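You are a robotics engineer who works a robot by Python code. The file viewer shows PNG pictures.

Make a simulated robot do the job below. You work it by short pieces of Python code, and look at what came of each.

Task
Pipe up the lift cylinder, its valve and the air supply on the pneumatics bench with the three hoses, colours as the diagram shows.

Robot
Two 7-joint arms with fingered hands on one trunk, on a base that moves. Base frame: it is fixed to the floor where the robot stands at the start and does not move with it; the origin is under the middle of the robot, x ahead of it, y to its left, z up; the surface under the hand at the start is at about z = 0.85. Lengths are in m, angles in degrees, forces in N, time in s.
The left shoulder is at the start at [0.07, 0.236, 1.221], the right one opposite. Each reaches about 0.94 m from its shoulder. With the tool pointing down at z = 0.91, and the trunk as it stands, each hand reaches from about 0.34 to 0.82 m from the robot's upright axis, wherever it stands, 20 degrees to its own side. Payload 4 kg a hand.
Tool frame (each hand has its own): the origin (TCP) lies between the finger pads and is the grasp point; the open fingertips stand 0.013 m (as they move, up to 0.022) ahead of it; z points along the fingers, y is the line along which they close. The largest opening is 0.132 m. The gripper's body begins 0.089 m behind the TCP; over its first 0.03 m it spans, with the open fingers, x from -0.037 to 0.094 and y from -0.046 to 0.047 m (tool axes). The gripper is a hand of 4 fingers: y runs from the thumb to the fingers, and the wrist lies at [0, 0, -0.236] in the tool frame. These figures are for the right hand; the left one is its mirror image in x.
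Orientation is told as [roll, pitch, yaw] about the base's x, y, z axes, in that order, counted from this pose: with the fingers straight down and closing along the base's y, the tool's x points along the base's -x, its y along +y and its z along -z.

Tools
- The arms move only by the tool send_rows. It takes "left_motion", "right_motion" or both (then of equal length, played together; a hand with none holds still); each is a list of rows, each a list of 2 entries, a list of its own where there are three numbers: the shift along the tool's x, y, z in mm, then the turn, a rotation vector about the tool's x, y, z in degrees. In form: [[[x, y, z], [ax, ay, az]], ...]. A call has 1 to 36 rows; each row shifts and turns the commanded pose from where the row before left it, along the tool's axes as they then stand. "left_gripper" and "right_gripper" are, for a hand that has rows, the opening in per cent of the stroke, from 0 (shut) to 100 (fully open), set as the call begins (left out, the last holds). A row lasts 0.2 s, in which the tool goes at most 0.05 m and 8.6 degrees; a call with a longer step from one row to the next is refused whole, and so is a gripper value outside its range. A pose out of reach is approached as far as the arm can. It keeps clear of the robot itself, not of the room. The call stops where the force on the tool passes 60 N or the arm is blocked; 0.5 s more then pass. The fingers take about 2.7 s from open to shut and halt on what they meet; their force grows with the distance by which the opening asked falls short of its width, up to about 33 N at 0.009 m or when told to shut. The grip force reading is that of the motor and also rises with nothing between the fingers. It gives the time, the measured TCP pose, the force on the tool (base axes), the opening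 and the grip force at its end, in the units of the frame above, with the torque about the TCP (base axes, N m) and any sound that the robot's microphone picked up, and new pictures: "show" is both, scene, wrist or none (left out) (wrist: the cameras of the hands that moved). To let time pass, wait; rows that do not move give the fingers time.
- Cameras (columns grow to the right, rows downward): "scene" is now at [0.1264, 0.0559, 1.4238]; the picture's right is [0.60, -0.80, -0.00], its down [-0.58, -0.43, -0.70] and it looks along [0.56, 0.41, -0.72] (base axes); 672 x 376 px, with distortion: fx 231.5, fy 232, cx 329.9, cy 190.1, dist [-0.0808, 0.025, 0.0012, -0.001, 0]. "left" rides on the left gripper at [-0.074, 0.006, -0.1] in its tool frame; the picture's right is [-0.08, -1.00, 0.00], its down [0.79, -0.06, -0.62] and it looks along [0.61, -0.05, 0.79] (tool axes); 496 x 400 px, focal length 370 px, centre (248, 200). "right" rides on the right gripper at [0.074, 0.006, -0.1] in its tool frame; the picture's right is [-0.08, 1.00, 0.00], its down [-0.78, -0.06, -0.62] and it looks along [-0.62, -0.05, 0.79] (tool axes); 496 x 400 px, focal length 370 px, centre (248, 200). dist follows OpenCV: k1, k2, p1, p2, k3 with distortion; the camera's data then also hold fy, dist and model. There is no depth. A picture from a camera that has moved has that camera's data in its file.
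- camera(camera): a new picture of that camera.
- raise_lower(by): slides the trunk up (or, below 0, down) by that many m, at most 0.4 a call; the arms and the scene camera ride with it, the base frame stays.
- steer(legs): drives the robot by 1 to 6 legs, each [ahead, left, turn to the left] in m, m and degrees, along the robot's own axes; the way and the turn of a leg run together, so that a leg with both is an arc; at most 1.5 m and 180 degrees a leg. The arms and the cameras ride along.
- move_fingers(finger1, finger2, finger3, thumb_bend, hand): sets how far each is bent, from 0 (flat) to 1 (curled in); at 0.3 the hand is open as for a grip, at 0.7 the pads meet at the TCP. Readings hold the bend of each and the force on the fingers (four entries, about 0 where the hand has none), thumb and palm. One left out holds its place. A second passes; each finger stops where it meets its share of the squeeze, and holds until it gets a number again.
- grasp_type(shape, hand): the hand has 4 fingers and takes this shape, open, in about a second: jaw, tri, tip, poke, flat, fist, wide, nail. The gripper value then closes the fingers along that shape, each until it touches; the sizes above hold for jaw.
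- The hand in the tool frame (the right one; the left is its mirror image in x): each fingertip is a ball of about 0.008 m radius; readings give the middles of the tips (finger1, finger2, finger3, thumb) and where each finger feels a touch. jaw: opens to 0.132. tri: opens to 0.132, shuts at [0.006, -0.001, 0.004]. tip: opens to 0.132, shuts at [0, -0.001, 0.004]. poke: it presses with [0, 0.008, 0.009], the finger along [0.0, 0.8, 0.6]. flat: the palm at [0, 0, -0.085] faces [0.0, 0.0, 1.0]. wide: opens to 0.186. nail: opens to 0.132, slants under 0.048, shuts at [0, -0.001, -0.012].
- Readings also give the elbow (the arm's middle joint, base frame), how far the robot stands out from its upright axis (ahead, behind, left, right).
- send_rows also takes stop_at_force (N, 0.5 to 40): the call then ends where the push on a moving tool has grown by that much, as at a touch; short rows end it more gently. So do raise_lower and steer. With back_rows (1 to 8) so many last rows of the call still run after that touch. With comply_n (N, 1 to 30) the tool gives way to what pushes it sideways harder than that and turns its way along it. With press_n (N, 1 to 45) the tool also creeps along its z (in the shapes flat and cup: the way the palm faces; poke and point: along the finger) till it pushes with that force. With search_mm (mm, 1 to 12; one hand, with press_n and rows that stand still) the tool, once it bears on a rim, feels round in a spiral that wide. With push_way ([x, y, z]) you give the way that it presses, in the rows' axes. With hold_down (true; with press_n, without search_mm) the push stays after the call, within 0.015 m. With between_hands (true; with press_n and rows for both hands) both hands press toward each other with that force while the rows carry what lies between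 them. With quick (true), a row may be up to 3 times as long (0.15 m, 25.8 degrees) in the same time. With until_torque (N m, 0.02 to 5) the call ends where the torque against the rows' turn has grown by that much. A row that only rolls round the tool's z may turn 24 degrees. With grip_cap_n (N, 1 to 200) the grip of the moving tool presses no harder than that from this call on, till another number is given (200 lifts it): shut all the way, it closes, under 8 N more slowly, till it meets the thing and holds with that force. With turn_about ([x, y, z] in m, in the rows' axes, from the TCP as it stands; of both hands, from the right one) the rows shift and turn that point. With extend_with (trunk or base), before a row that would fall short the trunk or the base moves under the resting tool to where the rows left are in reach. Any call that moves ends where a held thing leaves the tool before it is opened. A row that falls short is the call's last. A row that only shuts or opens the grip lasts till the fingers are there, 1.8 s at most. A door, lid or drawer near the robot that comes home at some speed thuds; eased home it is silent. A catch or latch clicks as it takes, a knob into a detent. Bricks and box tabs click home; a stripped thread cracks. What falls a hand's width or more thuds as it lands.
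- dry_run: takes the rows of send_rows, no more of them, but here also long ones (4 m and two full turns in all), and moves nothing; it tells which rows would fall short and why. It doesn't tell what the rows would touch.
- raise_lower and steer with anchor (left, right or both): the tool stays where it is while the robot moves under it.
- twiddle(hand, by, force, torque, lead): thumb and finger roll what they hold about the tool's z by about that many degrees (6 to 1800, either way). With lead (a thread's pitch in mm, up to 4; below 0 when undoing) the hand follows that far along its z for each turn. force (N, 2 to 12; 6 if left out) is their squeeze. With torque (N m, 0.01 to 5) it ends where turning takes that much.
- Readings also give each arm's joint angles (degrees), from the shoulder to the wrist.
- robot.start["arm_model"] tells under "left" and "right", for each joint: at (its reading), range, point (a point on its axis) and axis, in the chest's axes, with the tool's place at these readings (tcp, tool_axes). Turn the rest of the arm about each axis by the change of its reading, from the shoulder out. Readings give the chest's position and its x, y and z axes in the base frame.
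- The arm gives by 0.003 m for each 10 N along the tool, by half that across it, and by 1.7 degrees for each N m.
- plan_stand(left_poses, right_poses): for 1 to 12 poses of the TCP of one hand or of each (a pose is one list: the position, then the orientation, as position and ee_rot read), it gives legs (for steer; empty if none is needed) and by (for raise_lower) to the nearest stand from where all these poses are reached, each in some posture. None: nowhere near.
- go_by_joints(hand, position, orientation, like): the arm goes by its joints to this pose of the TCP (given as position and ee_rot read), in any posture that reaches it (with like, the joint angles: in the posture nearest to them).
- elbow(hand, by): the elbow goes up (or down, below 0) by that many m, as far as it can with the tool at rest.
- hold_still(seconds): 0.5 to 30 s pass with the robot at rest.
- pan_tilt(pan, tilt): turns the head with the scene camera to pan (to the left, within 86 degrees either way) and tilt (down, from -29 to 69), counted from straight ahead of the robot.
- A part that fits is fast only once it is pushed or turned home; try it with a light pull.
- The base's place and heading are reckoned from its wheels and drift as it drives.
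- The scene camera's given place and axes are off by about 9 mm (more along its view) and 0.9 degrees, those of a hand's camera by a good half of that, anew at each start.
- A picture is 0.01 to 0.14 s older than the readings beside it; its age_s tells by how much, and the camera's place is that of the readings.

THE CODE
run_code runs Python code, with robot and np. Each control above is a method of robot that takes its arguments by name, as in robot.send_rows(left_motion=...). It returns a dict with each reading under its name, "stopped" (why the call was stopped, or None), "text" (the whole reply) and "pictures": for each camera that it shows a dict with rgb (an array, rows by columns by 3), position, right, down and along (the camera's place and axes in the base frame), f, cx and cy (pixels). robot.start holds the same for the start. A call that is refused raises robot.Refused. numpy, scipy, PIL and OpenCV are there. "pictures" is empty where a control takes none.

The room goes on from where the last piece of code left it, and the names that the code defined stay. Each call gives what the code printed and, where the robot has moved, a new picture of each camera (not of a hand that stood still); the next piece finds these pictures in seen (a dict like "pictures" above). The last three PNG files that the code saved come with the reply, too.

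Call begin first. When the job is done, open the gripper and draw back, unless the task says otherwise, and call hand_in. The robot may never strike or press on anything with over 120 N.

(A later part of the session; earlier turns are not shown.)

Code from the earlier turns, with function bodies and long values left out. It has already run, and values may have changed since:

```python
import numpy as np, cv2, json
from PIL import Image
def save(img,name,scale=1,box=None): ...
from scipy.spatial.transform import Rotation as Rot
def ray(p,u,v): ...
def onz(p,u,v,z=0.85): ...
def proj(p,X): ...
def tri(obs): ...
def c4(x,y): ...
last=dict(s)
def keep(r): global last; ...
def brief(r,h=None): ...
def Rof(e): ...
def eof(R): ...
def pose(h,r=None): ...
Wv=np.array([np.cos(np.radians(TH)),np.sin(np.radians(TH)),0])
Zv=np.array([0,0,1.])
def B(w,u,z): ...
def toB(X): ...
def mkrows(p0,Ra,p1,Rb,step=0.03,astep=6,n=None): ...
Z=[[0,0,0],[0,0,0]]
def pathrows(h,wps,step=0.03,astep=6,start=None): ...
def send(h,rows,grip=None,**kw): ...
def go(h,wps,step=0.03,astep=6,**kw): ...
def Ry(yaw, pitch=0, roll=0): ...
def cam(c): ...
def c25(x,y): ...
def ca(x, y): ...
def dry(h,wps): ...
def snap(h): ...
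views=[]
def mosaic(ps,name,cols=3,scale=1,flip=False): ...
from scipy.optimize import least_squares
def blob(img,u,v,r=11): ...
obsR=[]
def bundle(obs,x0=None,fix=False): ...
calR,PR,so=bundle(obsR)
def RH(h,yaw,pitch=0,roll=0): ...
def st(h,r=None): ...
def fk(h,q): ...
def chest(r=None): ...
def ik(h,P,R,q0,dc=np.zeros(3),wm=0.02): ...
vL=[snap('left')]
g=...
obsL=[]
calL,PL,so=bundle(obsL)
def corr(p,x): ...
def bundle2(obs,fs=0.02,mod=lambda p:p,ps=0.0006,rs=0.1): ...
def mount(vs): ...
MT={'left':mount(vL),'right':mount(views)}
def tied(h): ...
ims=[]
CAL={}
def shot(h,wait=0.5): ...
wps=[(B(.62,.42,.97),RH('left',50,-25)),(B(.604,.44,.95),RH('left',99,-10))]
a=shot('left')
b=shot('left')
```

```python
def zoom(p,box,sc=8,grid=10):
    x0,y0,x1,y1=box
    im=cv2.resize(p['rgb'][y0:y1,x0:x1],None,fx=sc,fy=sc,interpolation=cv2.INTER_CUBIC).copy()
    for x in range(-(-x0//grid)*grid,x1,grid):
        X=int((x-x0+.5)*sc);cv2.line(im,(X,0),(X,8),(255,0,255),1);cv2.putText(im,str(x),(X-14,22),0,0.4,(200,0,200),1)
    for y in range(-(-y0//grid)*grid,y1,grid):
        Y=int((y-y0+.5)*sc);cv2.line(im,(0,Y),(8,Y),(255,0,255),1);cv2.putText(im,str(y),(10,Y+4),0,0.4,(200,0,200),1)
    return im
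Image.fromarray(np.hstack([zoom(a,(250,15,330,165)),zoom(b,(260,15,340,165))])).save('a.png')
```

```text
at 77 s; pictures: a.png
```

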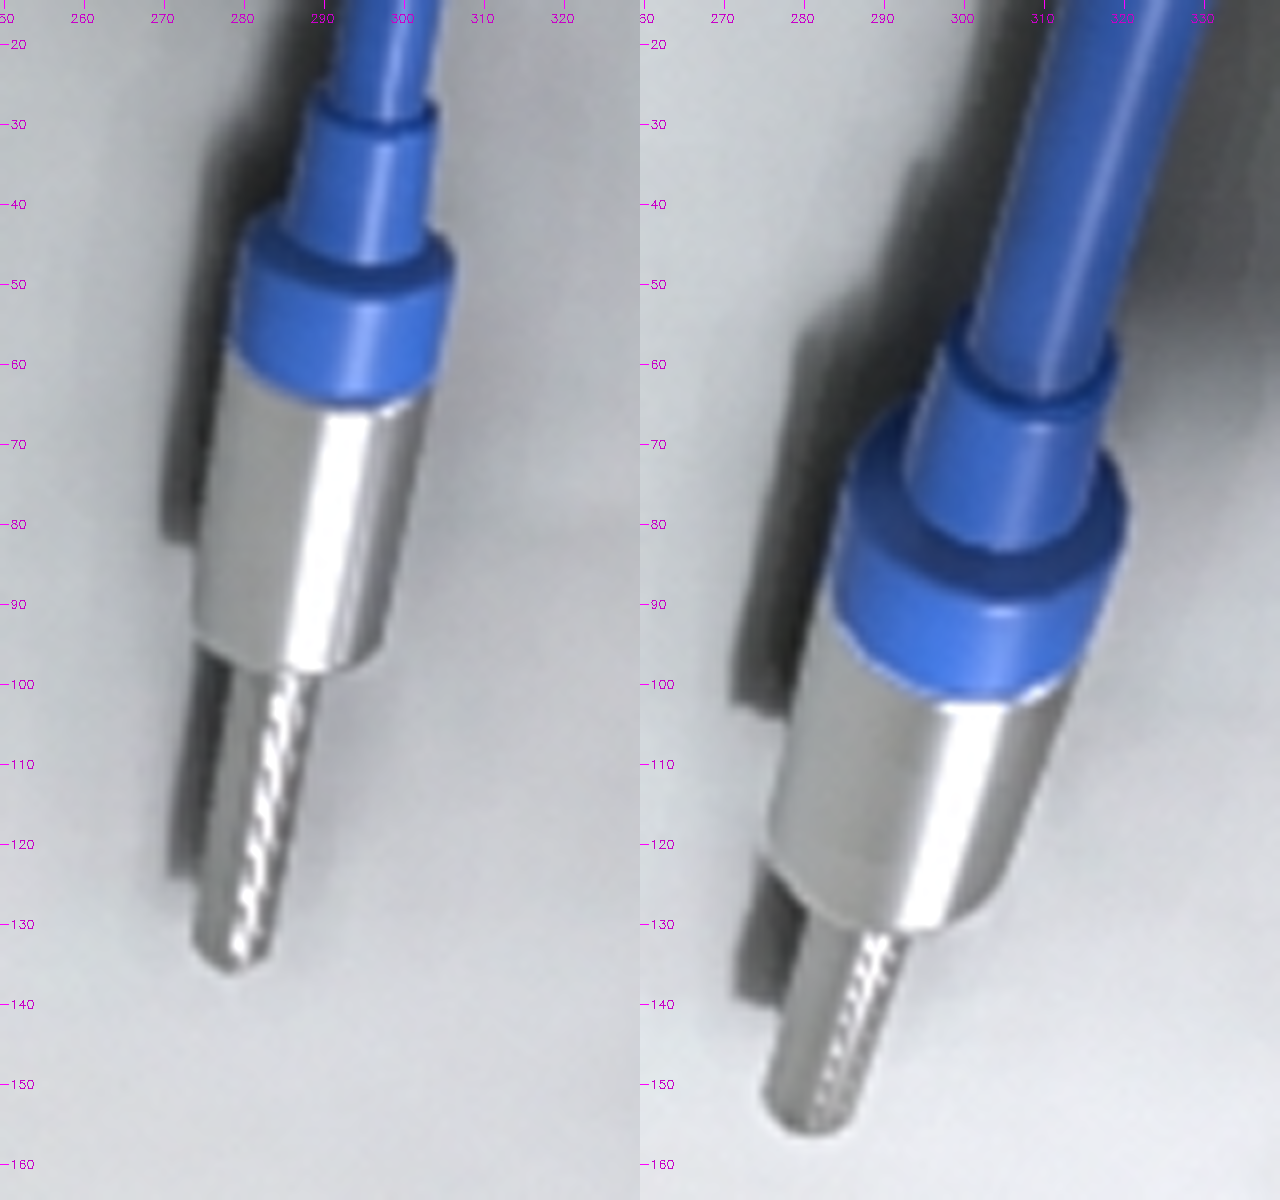

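```python
def axis(yaw,el):
    y=np.radians(yaw);e=np.radians(el);return B(np.cos(y)*np.cos(e),np.sin(y)*np.cos(e),np.sin(e))
def ringpts(O,d,s_,r_,n=180):
    e1=np.cross(d,Zv);e1/=np.linalg.norm(e1);e2=np.cross(d,e1);t=np.linspace(0,2*np.pi,n)
    return O+d*s_+r_*(np.outer(np.cos(t),e1)+np.outer(np.sin(t),e2))
def dpoly(P,uv):
    A=P[:-1];D=P[1:]-A;t=np.clip(((uv-A)*D).sum(1)/(D*D).sum(1),0,1);E=uv-A-D*t[:,None];i=np.argmin((E*E).sum(1))
    return np.linalg.norm(E[i])*np.sign(D[i,0]*E[i,1]-D[i,1]*E[i,0])
picks=[(a,dict(cr=[(280,43.5),(306.3,46.5),(293.5,51.2),(284,40.3),(284,48.8),(302,50.2)],cf=[(278.3,57.8),(304.3,60.5),(292,65.5),(283,63)],bf=[(273.6,93.3),(297.5,95),(286,98.7)],tp=[(273.6,132),(283.3,133),(278.5,135.5)])),
(b,dict(cr=[(285.7,75),(320.5,78),(303,89.3),(291,66.5),(317.5,70.5),(291,85)],cf=[(283.3,89),(316.5,94),(300,102.3),(290,98.5)],bf=[(275.7,119),(305.3,123.5),(290,131),(298,130)],tp=[(275,150),(286.3,153),(280.5,156.3)]))]
def f(z):
    O=z[:3];d=axis(z[3]*1000,z[4]*1000);G=dict(tp=(z[5],z[6]),bf=(0,z[7]),cf=(-z[8],z[9]),cr=(-z[10],z[9]));res=[]
    for p,pk in picks:
        for k,l in pk.items():
            P=proj(p,ringpts(O,d,*G[k]))
            res+=[dpoly(P,np.array(uv)) for uv in l]
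    return np.r_[res,z[4]*1000/2]
O0=tri([(a,285.5,94),(b,290.5,121)])[0];print(toB(O0))
so=least_squares(f,np.r_[O0,.099,0,.027,.003,.007,.02,.0073,.028],x_scale=.001);z=so.x
print(toB(z[:3]),z[3:]*1000,np.sqrt(np.mean(so.fun**2)))
for n,A_,B_ in(('cr',(293.1,45),(303.1,76.5)),('cf',(291.3,59.1),(299.9,91.5)),('bf',(285.5,94),(290.5,121.2)),('tp',(278.5,132.5),(280.6,151.5))):
    X,e=tri([(a,*A_),(b,*B_)]);print(n,toB(X),e,toB(onz(a,*A_,.857)),toB(onz(b,*B_,.857)))
```

```text
[0.5897 0.4571 0.8597]
[0.59   0.4561 0.859 ] [98.887  -0.3692 28.368   3.0111  6.902  19.4078  6.6507 26.5076] 0.4618698296836816
cr [0.5943 0.4295 0.8597] [[-0.5, 0.0], [0.7, -0.0]] [0.5935 0.4306 0.857 ] [0.5934 0.4323 0.857 ]
cf [0.5932 0.4361 0.8612] [[-0.5, 0.0], [0.6, 0.0]] [0.592 0.438 0.857] [0.5916 0.4407 0.857 ]
bf [0.5897 0.457  0.8599] [[-0.5, 0.0], [0.6, 0.0]] [0.5887 0.4586 0.857 ] [0.5886 0.4607 0.857 ]
tp [0.5855 0.4844 0.8587] [[-0.4, 0.0], [0.5, 0.0]] [0.5848 0.4855 0.857 ] [0.5849 0.487  0.857 ]
at 77 s; pictures: none, as the robot has not moved
```

```python
GEO=dict(tp=(.028,.003),bf=(0,.0067),cf=(-.0195,.0067),cr=(-.0268,.0067))
PIN=np.array([0,-0.001,0.0045])
def goto(h,P,R,tol=0.0007,**kw):
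    r=go(h,[(P,R)],**kw);return r
O=z[:3].copy();d=axis(98.9,0)
G=O-0.018*d;R=RH('left',98.9,-27)
P=G-R@PIN
r=go('left',[(P+[0,0,0.018],R)],grip=24);r=send('left',[Z]*3);st('left');print(r['left_fingertips'])
c1=shot('left')
p,Rn=pose('left')
rows=mkrows(p,Rn,np.r_[P[:2],P[2]-0.006],R,n=14)
r=send('left',rows,stop_at_force=2.0);st('left');print(r['left_fingertips'])
c2=shot('left');st('left');print(toB(P))
def draw(p,O,d,sc=2,box=None,col=(0,255,0),im=None):
    x0,y0,x1,y1=box or (0,0,496,400)
    if im is None: im=cv2.resize(p['rgb'][y0:y1,x0:x1],None,fx=sc,fy=sc,interpolation=cv2.INTER_CUBIC).copy()
    for k,(s_,r_) in GEO.items():
        Q=(proj(p,ringpts(O,d,s_,r_,40))-[x0,y0]+.5)*sc-.5
        cv2.polylines(im,[np.round(Q*16).astype(np.int32)],False,col,1,cv2.LINE_AA,4)
    return im
Image.fromarray(np.hstack([draw(c1,O,d,3,(140,60,400,300)),draw(c2,O,d,3,(140,60,400,300))])).save('a.png')
```

```text
left: wuz=[0.5931 0.436  0.8795] e=[ -0.4 -27.1  98.7] F=[0.1 0.9 0.4] M=[-0.04 -0.01 -0.02] w=0.0314 gf=0.0 ff=[0.0, 0.1, 0.0, 0.0, 0.1, 0.0] j=[27.5, 8.9, -48.7, 74.1, 23.7, -109.6, 23.7]
[[-0.023, 0.1023, -0.0125], [0.0, 0.0226, 0.0046], [0.023, 0.1031, -0.0113], [-0.0002, -0.0247, 0.0029]]
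STOP stopped in row 12 (left hand): the force on the tool changed by as much as was asked; the commanded pose now lies on the row's line, as far along as the tool got
left: wuz=[0.5954 0.4373 0.8657] e=[ -0.1 -26.9  98.9] F=[-0.1  0.8  0.4] M=[-0.01  0.01  0.  ] w=0.0318 gf=0.0 ff=[0.1, 0.0, 0.0, 0.0, 0.3, 0.1] j=[27.1, 7.7, -47.8, 71.1, 23.6, -107.2, 23.6]
[[-0.023, 0.1023, -0.0125], [0.0, 0.0226, 0.0046], [0.0233, 0.1031, -0.0126], [-0.0002, -0.0247, 0.0029]]
left: wuz=[0.5951 0.4373 0.8657] e=[ -0.1 -26.9  98.9] F=[-0.1 -1.2  1.1] M=[-0.03  0.04 -0.02] w=0.0318 gf=0.0 ff=[0.0, 0.0, 0.1, 0.0, 0.5, 0.0] j=[27.1, 7.8, -47.8, 71.1, 23.7, -107.2, 23.7]
[0.5941 0.4364 0.863 ]
at 82 s; pictures: scene, left, a.png
```

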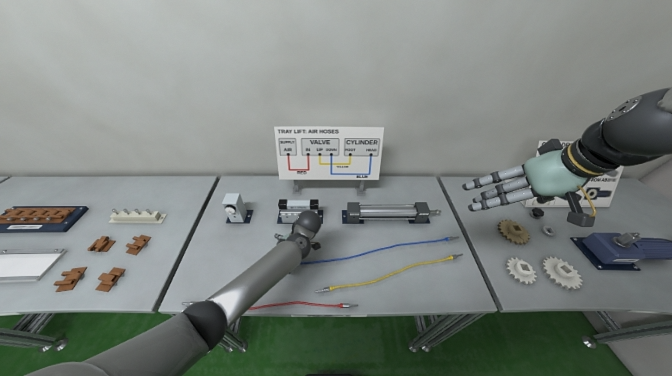

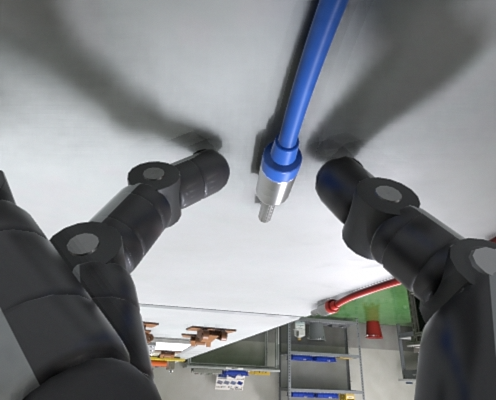

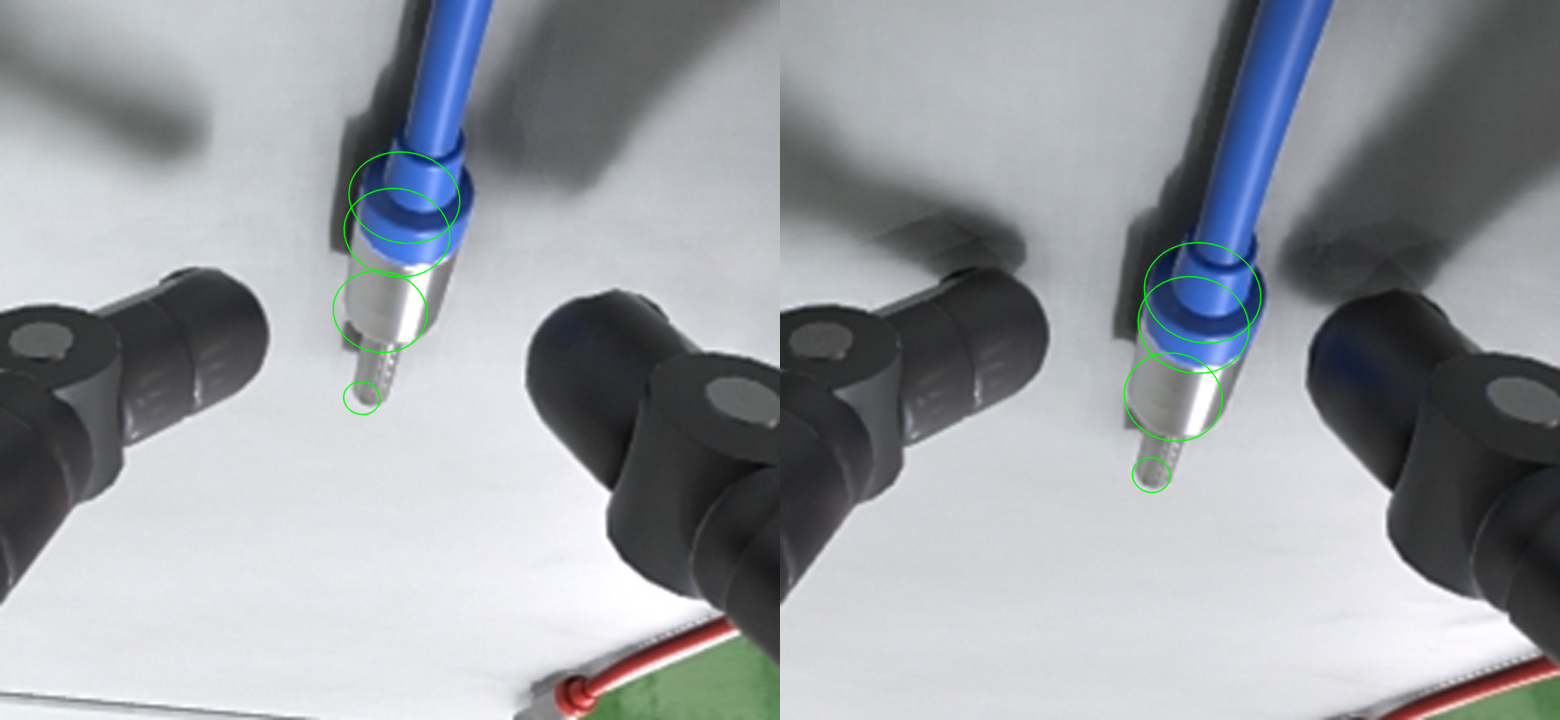

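```python
def rel(h,dw=0,du=0,dz=0,n=None,step=0.01,**kw):
    p,R=pose(h);return send(h,mkrows(p,R,p+B(dw,du,dz),R,step,n=n),**kw)
r=rel('left',dw=-0.001,dz=-0.0008);st('left')
r=send('left',[Z]*8,grip=0);st('left');print(r['left_fingertips'])
c3=shot('left')
print(last['text'])
Image.fromarray(draw(c3,O,d,4,(140,60,400,300))).save('a.png')
```

```text
left: wuz=[0.5943 0.436  0.8658] e=[ -0.1 -26.9  98.9] F=[ 0.  -0.4  1.3] M=[-0.01  0.02 -0.02] w=0.0318 gf=0.1 ff=[0.0, 0.0, 0.0, 0.0, 1.3, 0.0] j=[26.9, 7.9, -47.9, 71.6, 23.7, -107.4, 23.8]
left: wuz=[0.5942 0.4381 0.8686] e=[  0.1 -27.1  99. ] F=[ 0.7  3.  12.8] M=[-0.02 -0.08 -0.04] w=0.0086 gf=32.8 ff=[1.1, 25.1, 0.1, 0.1, 27.6, 0.0] j=[27.3, 7.8, -47.7, 71.4, 23.6, -107.7, 23.6]
[[-0.0232, 0.0815, 0.0022], [-0.0004, 0.0063, 0.0025], [0.0224, 0.0798, 0.003], [0.0, -0.0087, -0.0008]]
clock: 86.7
left_position: [0.4785, 0.5621, 0.8686]
left_ee_rot: [0.1, 26.9, -67.8]
left_contact_force: [-1.7, 2.4, 12.4]
left_mean force: [-1.12, 2.37, 12.71]
left_moment: [0.02, -0.07, -0.04]
left_width: 0.0086
left_gripper_force: 32.7
left_shape: tip
left_bend: [0.23, 0.71, 0.25, 0.67]
left_finger forces: [1.5, 25.4, 0.1, 0.0, 28.2, 0.1]
left_fingertips: [[-0.0232, 0.0815, 0.0022], [-0.0004, 0.0063, 0.0025], [0.0227, 0.0787, 0.0042], [0.0, -0.0087, -0.0008]]
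left_touch: [[-0.0254, 0.0818, 0.0086], [-0.0035, 0.0027, 0.0098], -, [-0.0015, -0.0068, 0.0068]]
left_joint angles: [27.2, 7.8, -47.7, 71.4, 23.6, -107.7, 23.6]
left_elbow: [0.1886, 0.5913, 1.1205]
right_position: [0.5315, -0.0003, 1.2781]
right_ee_rot: [0.1, -20.0, 13.2]
right_contact_force: [0.3, -0.4, 0.4]
right_mean force: [0.04, 0.2, 0.22]
right_moment: [-0.01, -0.01, 0.01]
right_width: 0.1321
right_gripper_force: 0.1
right_shape: tip
right_bend: [0.01, 0.3, 0.01, 0.3]
right_finger forces: [0.0, 0.1, 0.0, 0.0, 0.0, 0.0]
right_fingertips: [[0.0233, 0.1017, -0.0114], [0.0003, 0.074, 0.0056], [-0.023, 0.1028, -0.0124], [0.0002, -0.0759, 0.0042]]
right_joint angles: [163.1, 75.0, -139.8, 128.9, -83.9, 10.6, 48.5]
right_elbow: [0.2533, -0.241, 1.5163]
trunk travel left (down, up): [-0.9, 0.04]
robot x, y, heading: [0.0063, 0.2815, 13.1]
stands out: [0.619, 0.288, 0.341, 0.647]
chest position: [0.0075, 0.2797, 1.4199]
chest axes: [[0.9747, 0.2237, -0.0015], [-0.2237, 0.9747, 0.0014], [0.0018, -0.001, 1.0]]
head pan, tilt: [-0.1, 45.1]
at 87 s; pictures: scene, left, a.png
```

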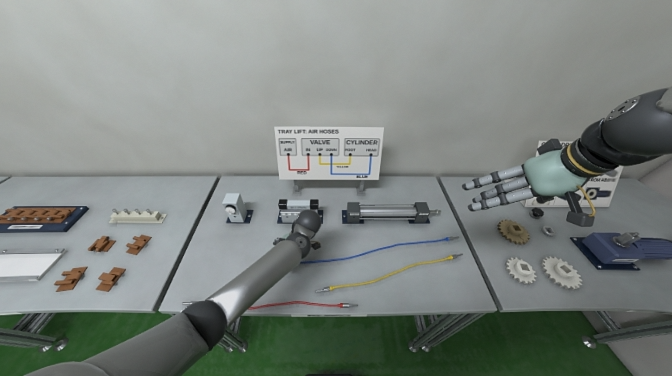

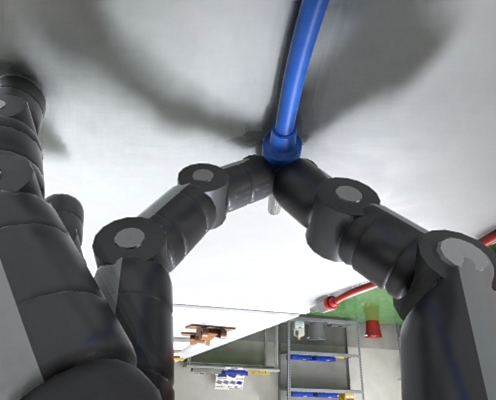

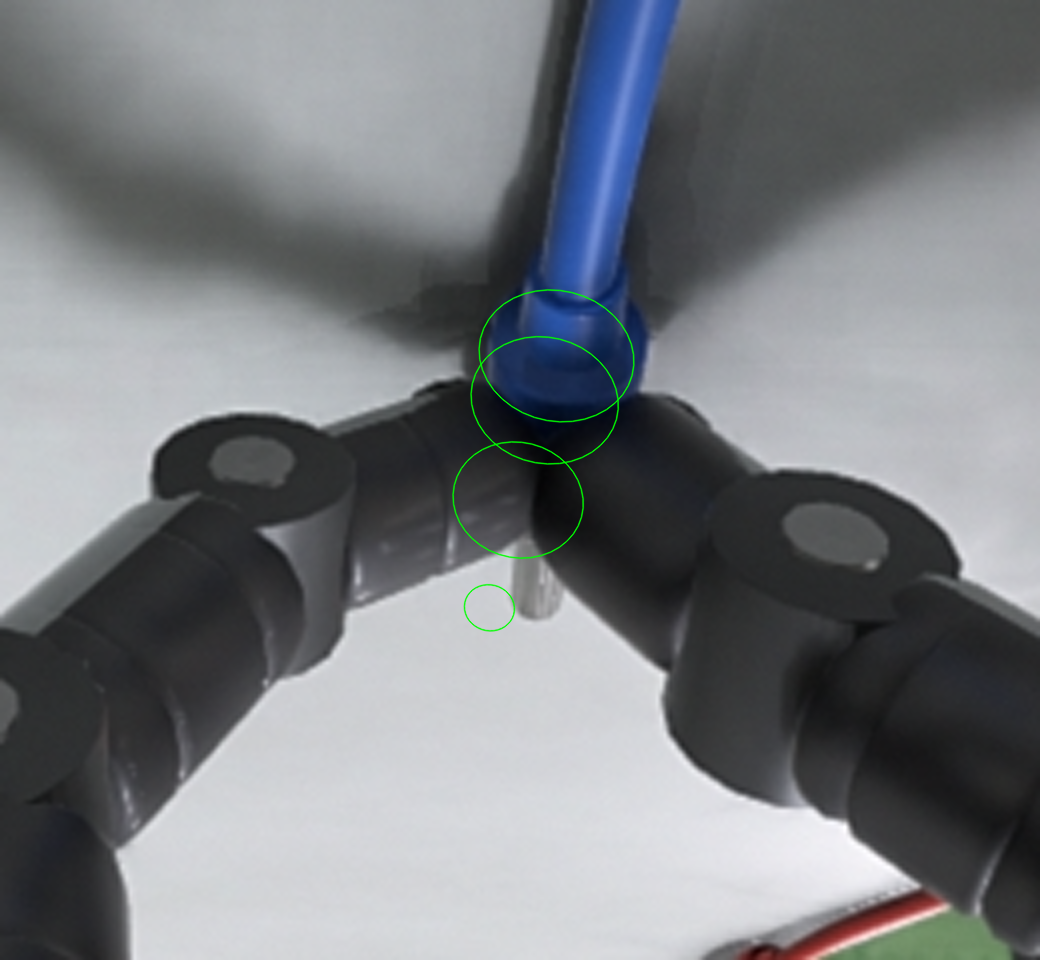

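```python
r=rel('left',dz=0.0015,n=4,grip=26);r=send('left',[Z]*4);st('left')
r=rel('left',dz=0.06);st('left')
r=keep(robot.grasp_type(shape='nail',hand='left'))
ims=[]
for gq in (18,9):
    r=send('left',[Z]*10,grip=gq);print(gq,r['left_width'],r['left_bend'],r['left_fingertips']);ims.append(shot('left'))
r=send('left',[Z]*4,grip=18)
r=keep(robot.move_fingers(finger1=1.0,finger3=1.0,hand='left'));r=keep(robot.hold_still(seconds=1.5));print(r['left_width'],r['left_bend'],r['left_fingertips'],r['left_shape']);ims.append(shot('left'))
mosaic(ims,'a.png',3,1.1)
```

```text
left: wuz=[0.5938 0.4361 0.8666] e=[ -0.  -26.9  99. ] F=[ 1.  -0.3 -1.3] M=[ 0.01 -0.02 -0.01] w=0.0331 gf=0.0 ff=[0.1, 0.1, 0.0, 0.1, 0.0, 0.0] j=[27.0, 7.9, -47.8, 71.4, 23.6, -107.5, 23.8]
left: wuz=[0.5936 0.4365 0.9208] e=[ -0.  -26.9  99. ] F=[ 0.   0.  -0.2] M=[ 0.   -0.03  0.  ] w=0.0331 gf=0.1 ff=[0.0, 0.0, 0.1, 0.0, 0.1, 0.0] j=[25.7, 8.5, -39.9, 81.4, 5.2, -115.3, 35.5]
18 0.0231 [0.0, 0.68, 0.02, 0.51] [[-0.0229, 0.1027, -0.013], [0.0005, 0.0197, -0.0108], [0.0227, 0.1024, -0.013], [0.0004, -0.0222, -0.0128]]
9 0.0119 [0.0, 0.72, 0.0, 0.56] [[-0.022, 0.1029, -0.0122], [0.0001, 0.0144, -0.0107], [0.0227, 0.1021, -0.0121], [0.0004, -0.0155, -0.0127]]
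0.0205 [0.73, 0.69, 0.75, 0.45] [[-0.0229, -0.0018, 0.0064], [0.0001, 0.0197, -0.0113], [0.023, -0.0049, 0.0038], [-0.0002, -0.0211, -0.0136]] fingers
at 106 s; pictures: scene, left, a.png
```

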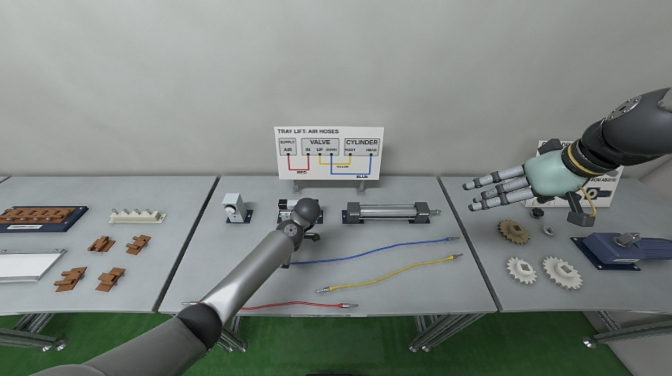

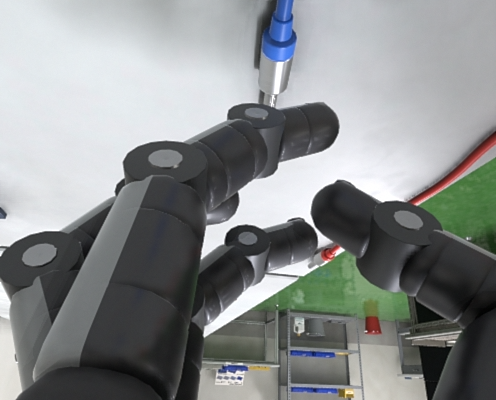

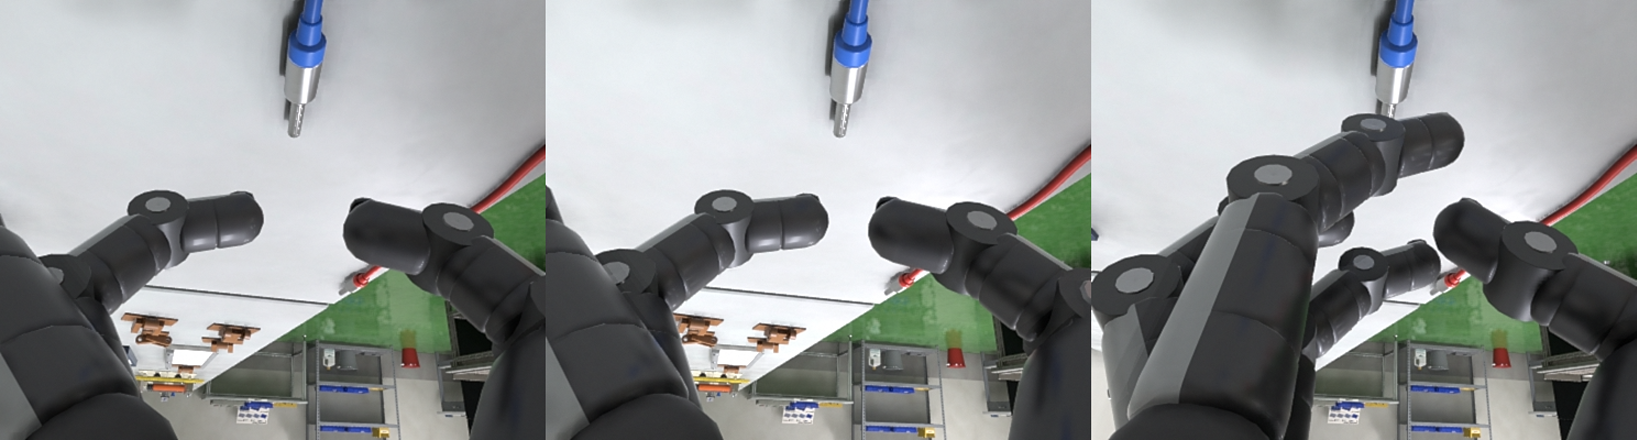

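```python
r=keep(robot.grasp_type(shape='nail',hand='left'))
cL=[corr(tied('left')(p),CAL['left']) for p in vL]
def onw(p,u,v,w):
    o,d_=ray(p,u,v);return o+d_*(w-o@Wv)/(d_@Wv)
print('solenoid R top',toB(tri([(cL[2],97,301),(cL[6],166,253),(cL[7],169,298)])[0]))
print('valve body top corner',toB(onw(cL[2],112,237,.777)),toB(onw(cL[2],383,256,.778)))
print('solenoid',toB(onw(cL[2],97,301,.779)),toB(onw(cL[2],389,316,.779)))
print('supply',[toB(onw(cL[0],u,v,.780)) for u,v in [(337,135),(407,135),(346,41),(398,45)]],toB(onw(cL[0],383,106,.768)))
print('supply top',[toB(onw(cL[3],u,v,.780)) for u,v in [(425,322)]])
wps=[(B(.594,.44,.90),RH('left',95,0))]
dry('left',wps)
r=go('left',wps,grip=18);r=send('left',[Z]*6);st('left')
a=shot('left')
Image.fromarray(np.hstack([zoom(a,(240,50,340,210),6),cv2.resize(vL[0]['rgb'][20:180,290:430],None,fx=6,fy=6,interpolation=cv2.INTER_CUBIC)])).save('a.png')
```

```text
solenoid R top [0.7896 0.3121 0.9535]
valve body top corner [0.777  0.3177 0.9242] [0.778  0.4574 0.9257]
solenoid [0.779  0.3157 0.9554] [0.779  0.4578 0.9557]
supply [array([0.78  , 0.6037, 0.9805]), array([0.78  , 0.6732, 0.9749]), array([0.78  , 0.6202, 0.8604]), array([0.78  , 0.6779, 0.8599])] [0.768  0.6467 0.952 ]
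supply top [array([0.78  , 0.5433, 0.9815])]
every row is in reach
left fingertips at the last pose, as now bent (base frame): [[0.582, 0.575, 0.912], [0.529, 0.582, 0.894], [0.566, 0.618, 0.91], [0.426, 0.548, 0.896]]
left: wuz=[0.5938 0.4416 0.8998] e=[ 0.4 -0.1 94.9] F=[ 0.1 -0.6 -0.8] M=[-0.03 -0.03 -0.02] w=0.0234 gf=0.1 ff=[0.1, 0.1, 0.0, 0.0, 0.0, 0.0] j=[11.6, -0.9, -9.3, 91.7, 4.7, -103.4, 9.9]
at 111 s; pictures: scene, left, a.png
```

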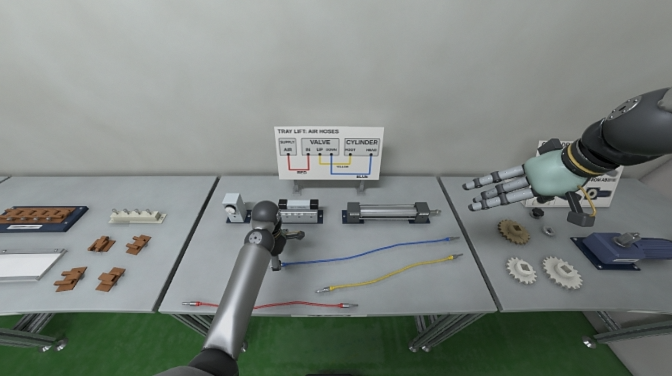

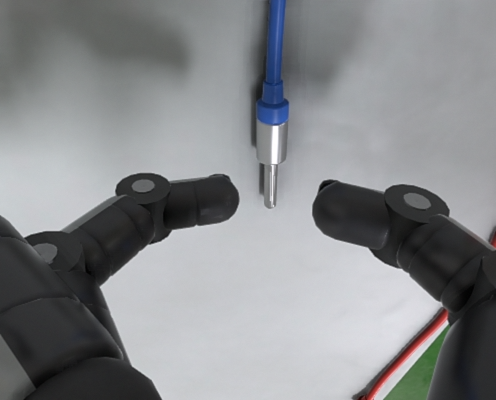

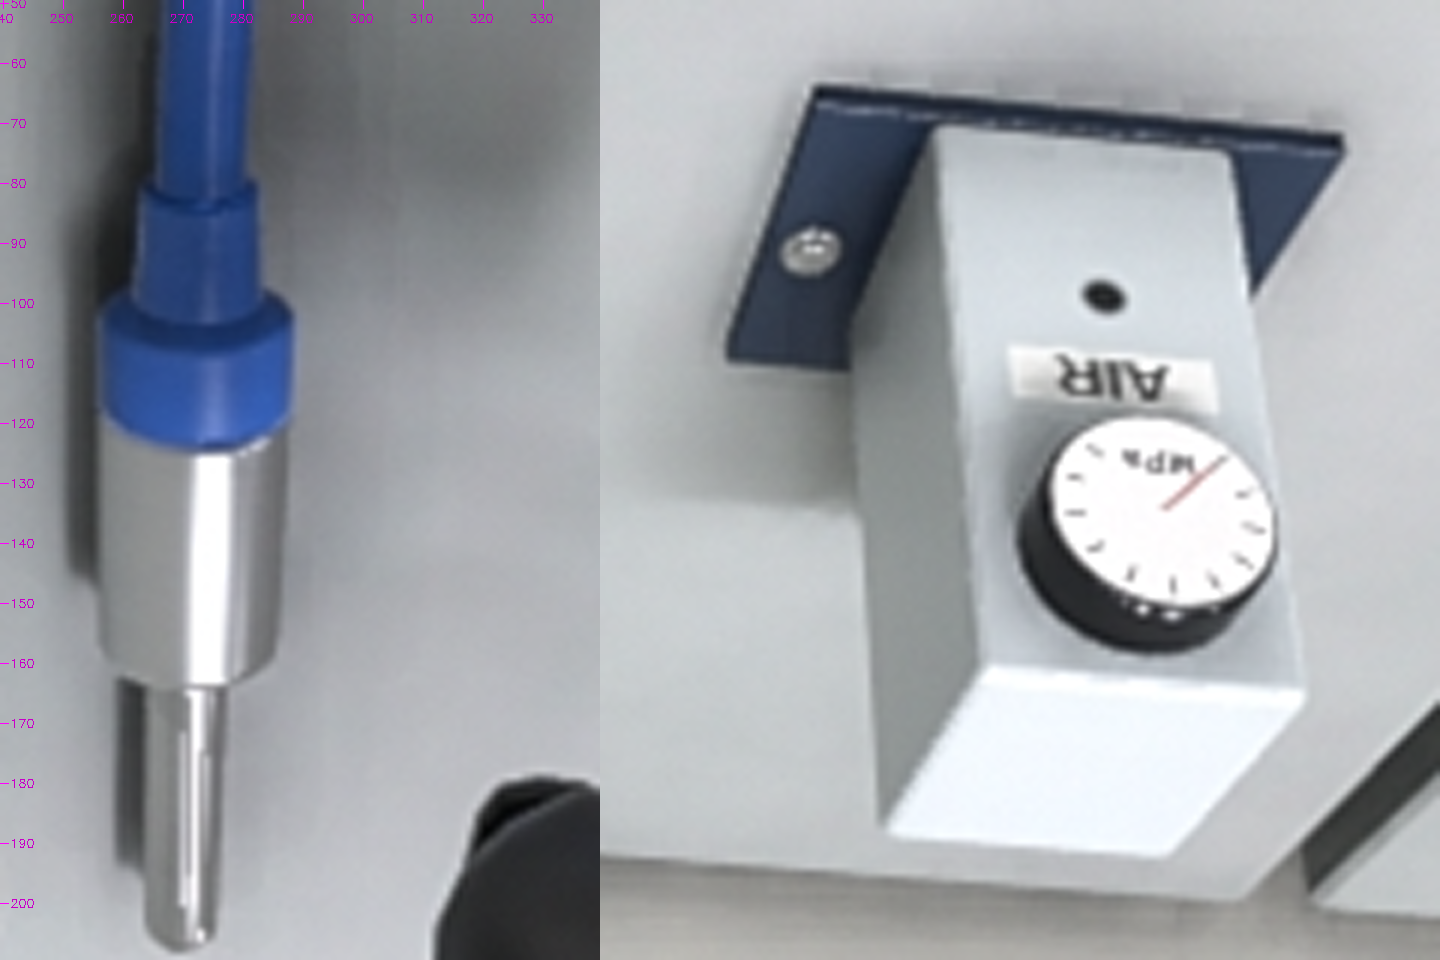

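```python
def fitplug(picks,O0,yaw0,el0=0,zfix=None,elsd=20,extra=None):
    def f(z):
        O=z[:3];d=axis(z[3]*1000,z[4]*1000);res=[]
        for p,pk in picks:
            for k,l in pk.items():
                P=proj(p,ringpts(O,d,*GEO[k]))
                res+=[dpoly(P,np.array(uv,float)) for uv in l]
        res=np.array(res)/0.5
        ex=[(z[4]*1000-el0)/elsd]
        if zfix is not None: ex.append((O[2]-zfix)/0.001)
        if extra: ex+=list(extra(O,d))
        return np.r_[res,ex]
    so=least_squares(f,np.r_[O0,yaw0/1000,el0/1000],x_scale=.001);z=so.x
    sd=np.sqrt(np.diag(np.linalg.inv(so.jac.T@so.jac)))*1000
    print('plug',toB(z[:3]),'yaw %.1f el %.1f'%(z[3]*1000,z[4]*1000),'rms %.2f'%(0.5*np.sqrt(np.mean(so.fun**2))),'sd',sd.round(1))
    return z[:3],axis(z[3]*1000,z[4]*1000),z[3]*1000,z[4]*1000
pk=dict(tp=[(263.7,202),(275.7,202.5),(269.7,207.5)],bf=[(256,156),(286,157),(271,164)],cf=[(256.3,116),(288,117),(272,124.5)],cr=[(256.7,103),(288.5,104),(261,99),(284,98)])
O,d,yw,el=fitplug([(a,pk)],onz(a,271,157,.858),95,0,zfix=.858,elsd=1)
NP=np.array([0,-0.001,-0.011])
G=O-0.016*d;R=RH('left',yw,0,0)
print(R@np.array([0,.1,0]))
P=G-R@NP;print(toB(P))
r=go('left',[(np.r_[P[:2],0.858],R)]);st('left');c1=shot('left')
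p,Rn=pose('left')
r=send('left',mkrows(p,Rn,np.r_[P[:2],0.843],R,n=12),stop_at_force=2.0);st('left');print(r['left_fingertips'],r.get('left_touch'))
c2=shot('left');st('left');print(last.get('left_touch'))
Image.fromarray(np.hstack([draw(c1,O,d,3,(140,60,400,300)),draw(c2,O,d,3,(140,60,400,300))])).save('a.png')
```

```text
plug [0.5886 0.4553 0.8577] yaw 100.1 el -0.1 rms 0.56 sd [0.2 0.3 0.7 0.2 0.5]
[0.0918 0.0396 0.    ]
[0.5924 0.4398 0.8467]
left: wuz=[0.5934 0.4398 0.8574] e=[ -0.3   0.  100.1] F=[-0.6 -0.2  0.1] M=[-0.01 -0.01  0.  ] w=0.0234 gf=0.1 ff=[0.1, 0.1, 0.1, 0.0, 0.0, 0.0] j=[10.6, -1.0, -10.1, 86.2, 7.0, -96.3, 13.6]
STOP stopped in row 11 (left hand): the force on the tool changed by as much as was asked; the commanded pose now lies on the row's line, as far along as the tool got
left: wuz=[0.5912 0.4386 0.8467] e=[  0.1   0.3 100.1] F=[-0.2  0.1 -0.7] M=[-0.   -0.01  0.  ] w=0.0236 gf=0.0 ff=[0.1, 0.1, 0.0, 0.0, 0.0, 0.0] j=[10.6, -1.5, -9.2, 84.4, 6.7, -95.0, 13.0]
[[-0.0231, 0.1021, -0.0113], [0.0, 0.0201, -0.0114], [0.0227, 0.1035, -0.0122], [-0.0002, -0.0218, -0.013]] None
left: wuz=[0.5911 0.4387 0.8467] e=[  0.1   0.3 100.1] F=[-0.5  0.7 -0.6] M=[ 0.02 -0.    0.  ] w=0.0236 gf=0.0 ff=[0.0, 0.1, 0.1, 0.0, 0.0, 0.0] j=[10.6, -1.5, -9.2, 84.4, 6.7, -95.0, 13.0]
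None
at 115 s; pictures: scene, left, a.png
```

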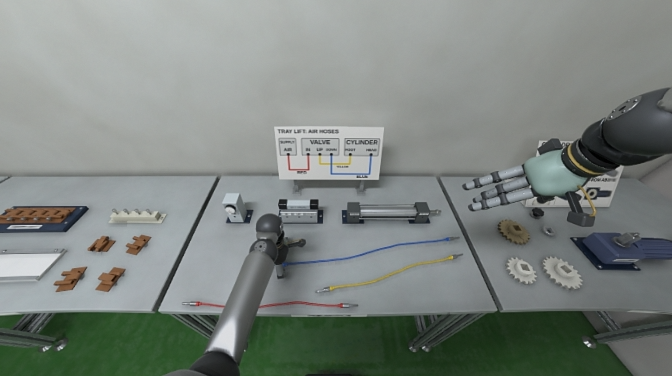

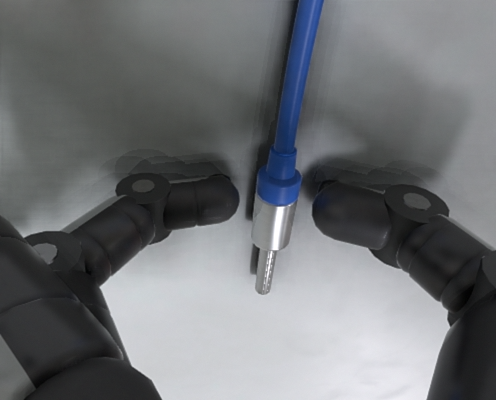

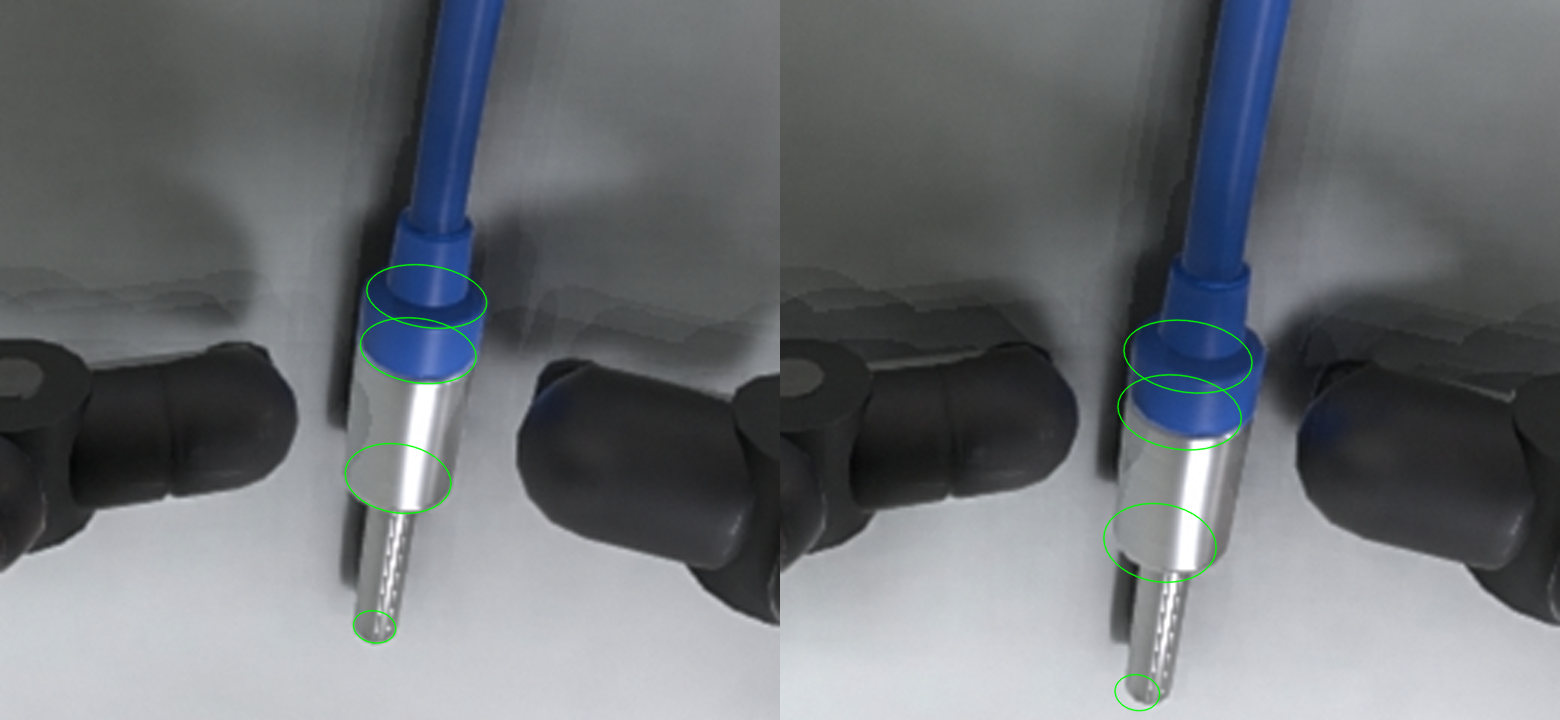

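```python
r=send('left',[Z]*5,press_n=3);st('left');print(r.get('left_touch'))
r=send('left',[Z]*10,grip=0,press_n=3,grip_cap_n=5);st('left');print(r['left_fingertips'],r.get('left_touch'))
c3=shot('left');st('left')
Image.fromarray(draw(c3,O,d,4,(140,80,400,320))).save('a.png')
```

```text
left: wuz=[0.5913 0.4388 0.8463] e=[ -0.    0.3 100.1] F=[ 0.1 -0.9  3.2] M=[-0.02  0.01  0.01] w=0.0236 gf=0.0 ff=[0.0, 1.4, 0.0, 0.0, 2.1, 0.0] j=[10.6, -1.6, -9.2, 84.2, 6.7, -94.9, 12.9]
[None, [0.0003, 0.017, -0.0029], None, [0.0003, -0.0203, -0.0028]]
left: wuz=[0.5942 0.4394 0.8482] e=[ -0.8   0.4 100.2] F=[2.8 0.9 3.7] M=[ 0.05 -0.4   0.07] w=0.0104 gf=4.4 ff=[2.4, 3.4, 2.2, 0.0, 3.3, 0.0] j=[10.3, -1.3, -9.6, 84.9, 6.9, -94.3, 13.2]
[[-0.0234, 0.0961, -0.0062], [0.0003, 0.0115, -0.012], [0.0225, 0.0969, -0.0068], [-0.0001, -0.0161, -0.0136]] [[-0.0237, 0.0962, -0.0005], [0.0004, 0.0056, -0.0111], [0.0227, 0.0973, -0.0011], [-0.0002, -0.0085, -0.0104]]
left: wuz=[0.5944 0.4393 0.8484] e=[ -0.8   0.4 100.2] F=[2.8 1.7 4.9] M=[ 0.07 -0.44  0.06] w=0.0104 gf=5.2 ff=[2.3, 3.4, 2.5, 0.0, 3.3, 0.0] j=[10.3, -1.3, -9.6, 85.0, 6.9, -94.3, 13.3]
at 120 s; pictures: scene, left, a.png
```

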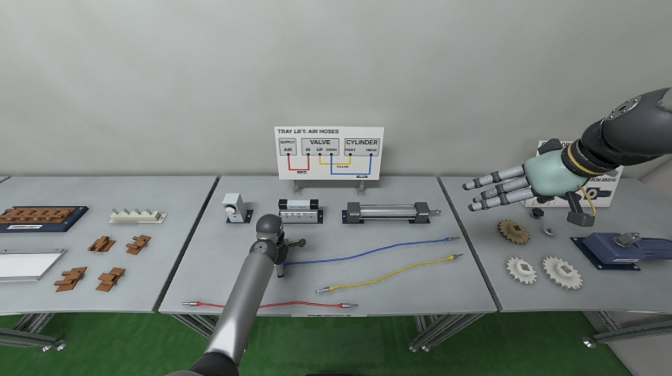

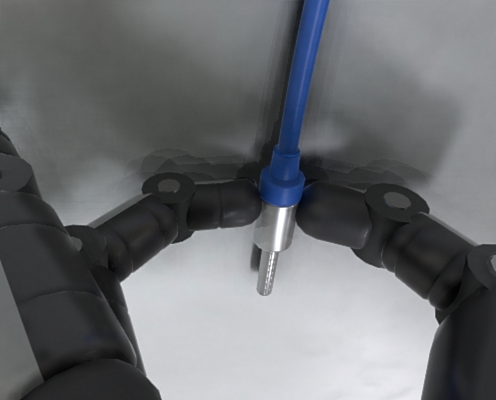

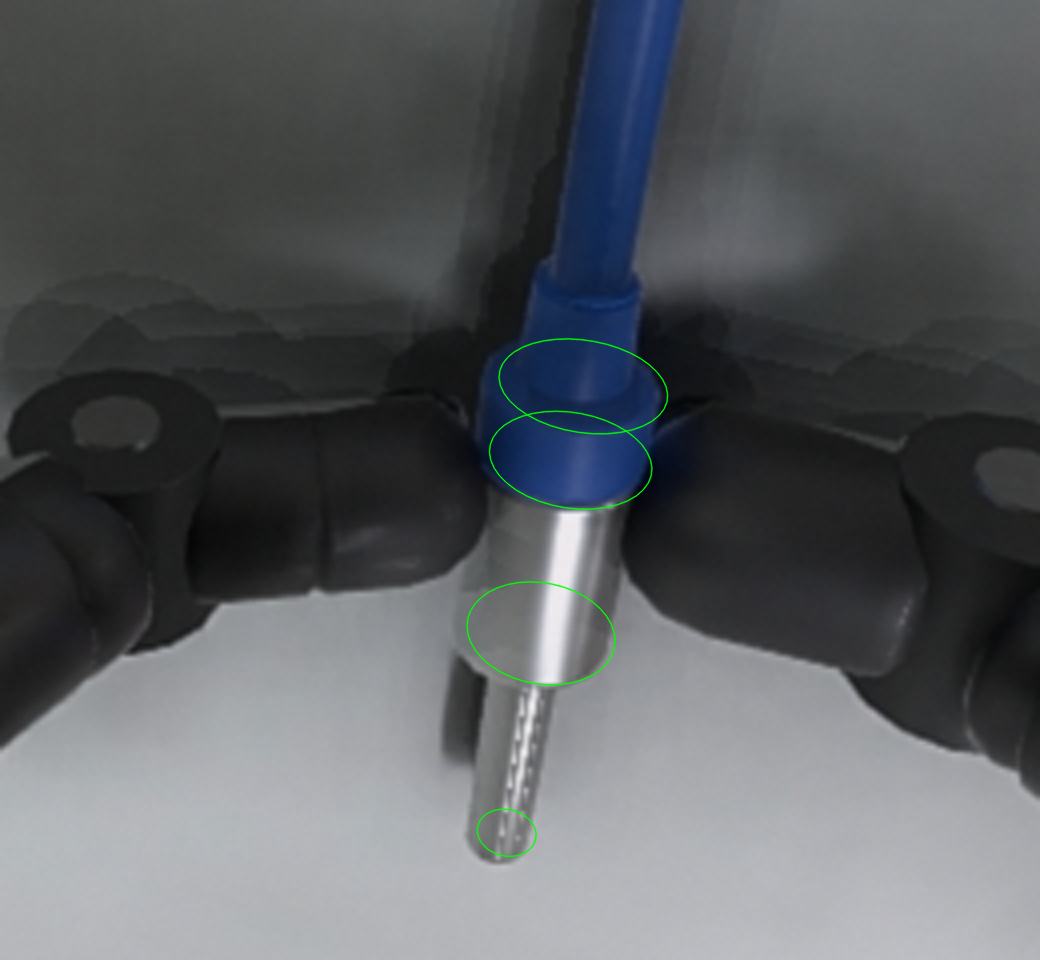

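```python
def about(h,pt,Rn,shift=np.zeros(3),n=None,step=0.01,astep=3):
    p,R=pose(h);X=p+R@pt
    return mkrows(p,R,X+shift-Rn@pt,Rn,step,astep,n)
Rn=RH('left',100.1,0,0)
Rn=Rn@Rot.from_euler('x',4,degrees=True).as_matrix()
print((Rn@np.array([0,.1,0]))[2])
if (Rn@np.array([0,.1,0]))[2]<0: Rn=RH('left',100.1,0,0)@Rot.from_euler('x',-4,degrees=True).as_matrix()
r=send('left',about('left',np.array([0,0,-.009]),Rn,n=5)+[Z]*3,press_n=3);st('left');print(r['left_fingertips'],r.get('left_touch'))
r=send('left',[Z]*6,press_n=4,grip=0,grip_cap_n=12);st('left');print(r['left_fingertips'],r.get('left_touch'))
c3=shot('left');st('left')
Image.fromarray(draw(c3,O,d,4,(140,80,400,320))).save('a.png')
```

```text
-0.00697564737441253
left: wuz=[0.5933 0.438  0.847 ] e=[-3.4 -0.3 99.9] F=[-0.2  0.3  3.1] M=[ 0.07 -0.22 -0.01] w=0.0104 gf=5.1 ff=[0.9, 3.4, 1.8, 0.1, 4.0, 0.1] j=[8.8, 0.0, -11.8, 86.8, 7.4, -92.4, 14.6]
[[-0.023, 0.0926, -0.0033], [0.0003, 0.0115, -0.012], [0.0228, 0.092, -0.0036], [-0.0001, -0.0161, -0.0136]] [[-0.0233, 0.0929, 0.0026], [0.0004, 0.0052, -0.011], [0.0234, 0.0921, 0.0031], [0.0001, -0.0087, -0.0114]]
left: wuz=[0.5935 0.439  0.8465] e=[ -3.6  -0.3 100.1] F=[ 1.6 -0.8  3.9] M=[ 0.1  -0.44  0.02] w=0.0087 gf=12.0 ff=[1.5, 10.1, 3.1, 0.1, 10.0, 0.0] j=[8.7, 0.1, -11.9, 87.0, 7.5, -92.1, 14.7]
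[[-0.0228, 0.0919, -0.0032], [0.0003, 0.0109, -0.0108], [0.0229, 0.0909, -0.0035], [-0.0008, -0.015, -0.0128]] [[-0.0226, 0.0909, 0.0035], [-0.0002, 0.006, -0.0105], [0.0223, 0.0899, 0.0038], [0.0, -0.0081, -0.0121]]
left: wuz=[0.5935 0.439  0.8465] e=[ -3.6  -0.3 100.1] F=[1.8 0.2 4.5] M=[ 0.13 -0.41  0.04] w=0.0087 gf=11.9 ff=[1.4, 10.1, 3.1, 0.0, 10.1, 0.0] j=[8.7, 0.1, -11.9, 87.0, 7.5, -92.1, 14.7]
at 123 s; pictures: scene, a.png
```

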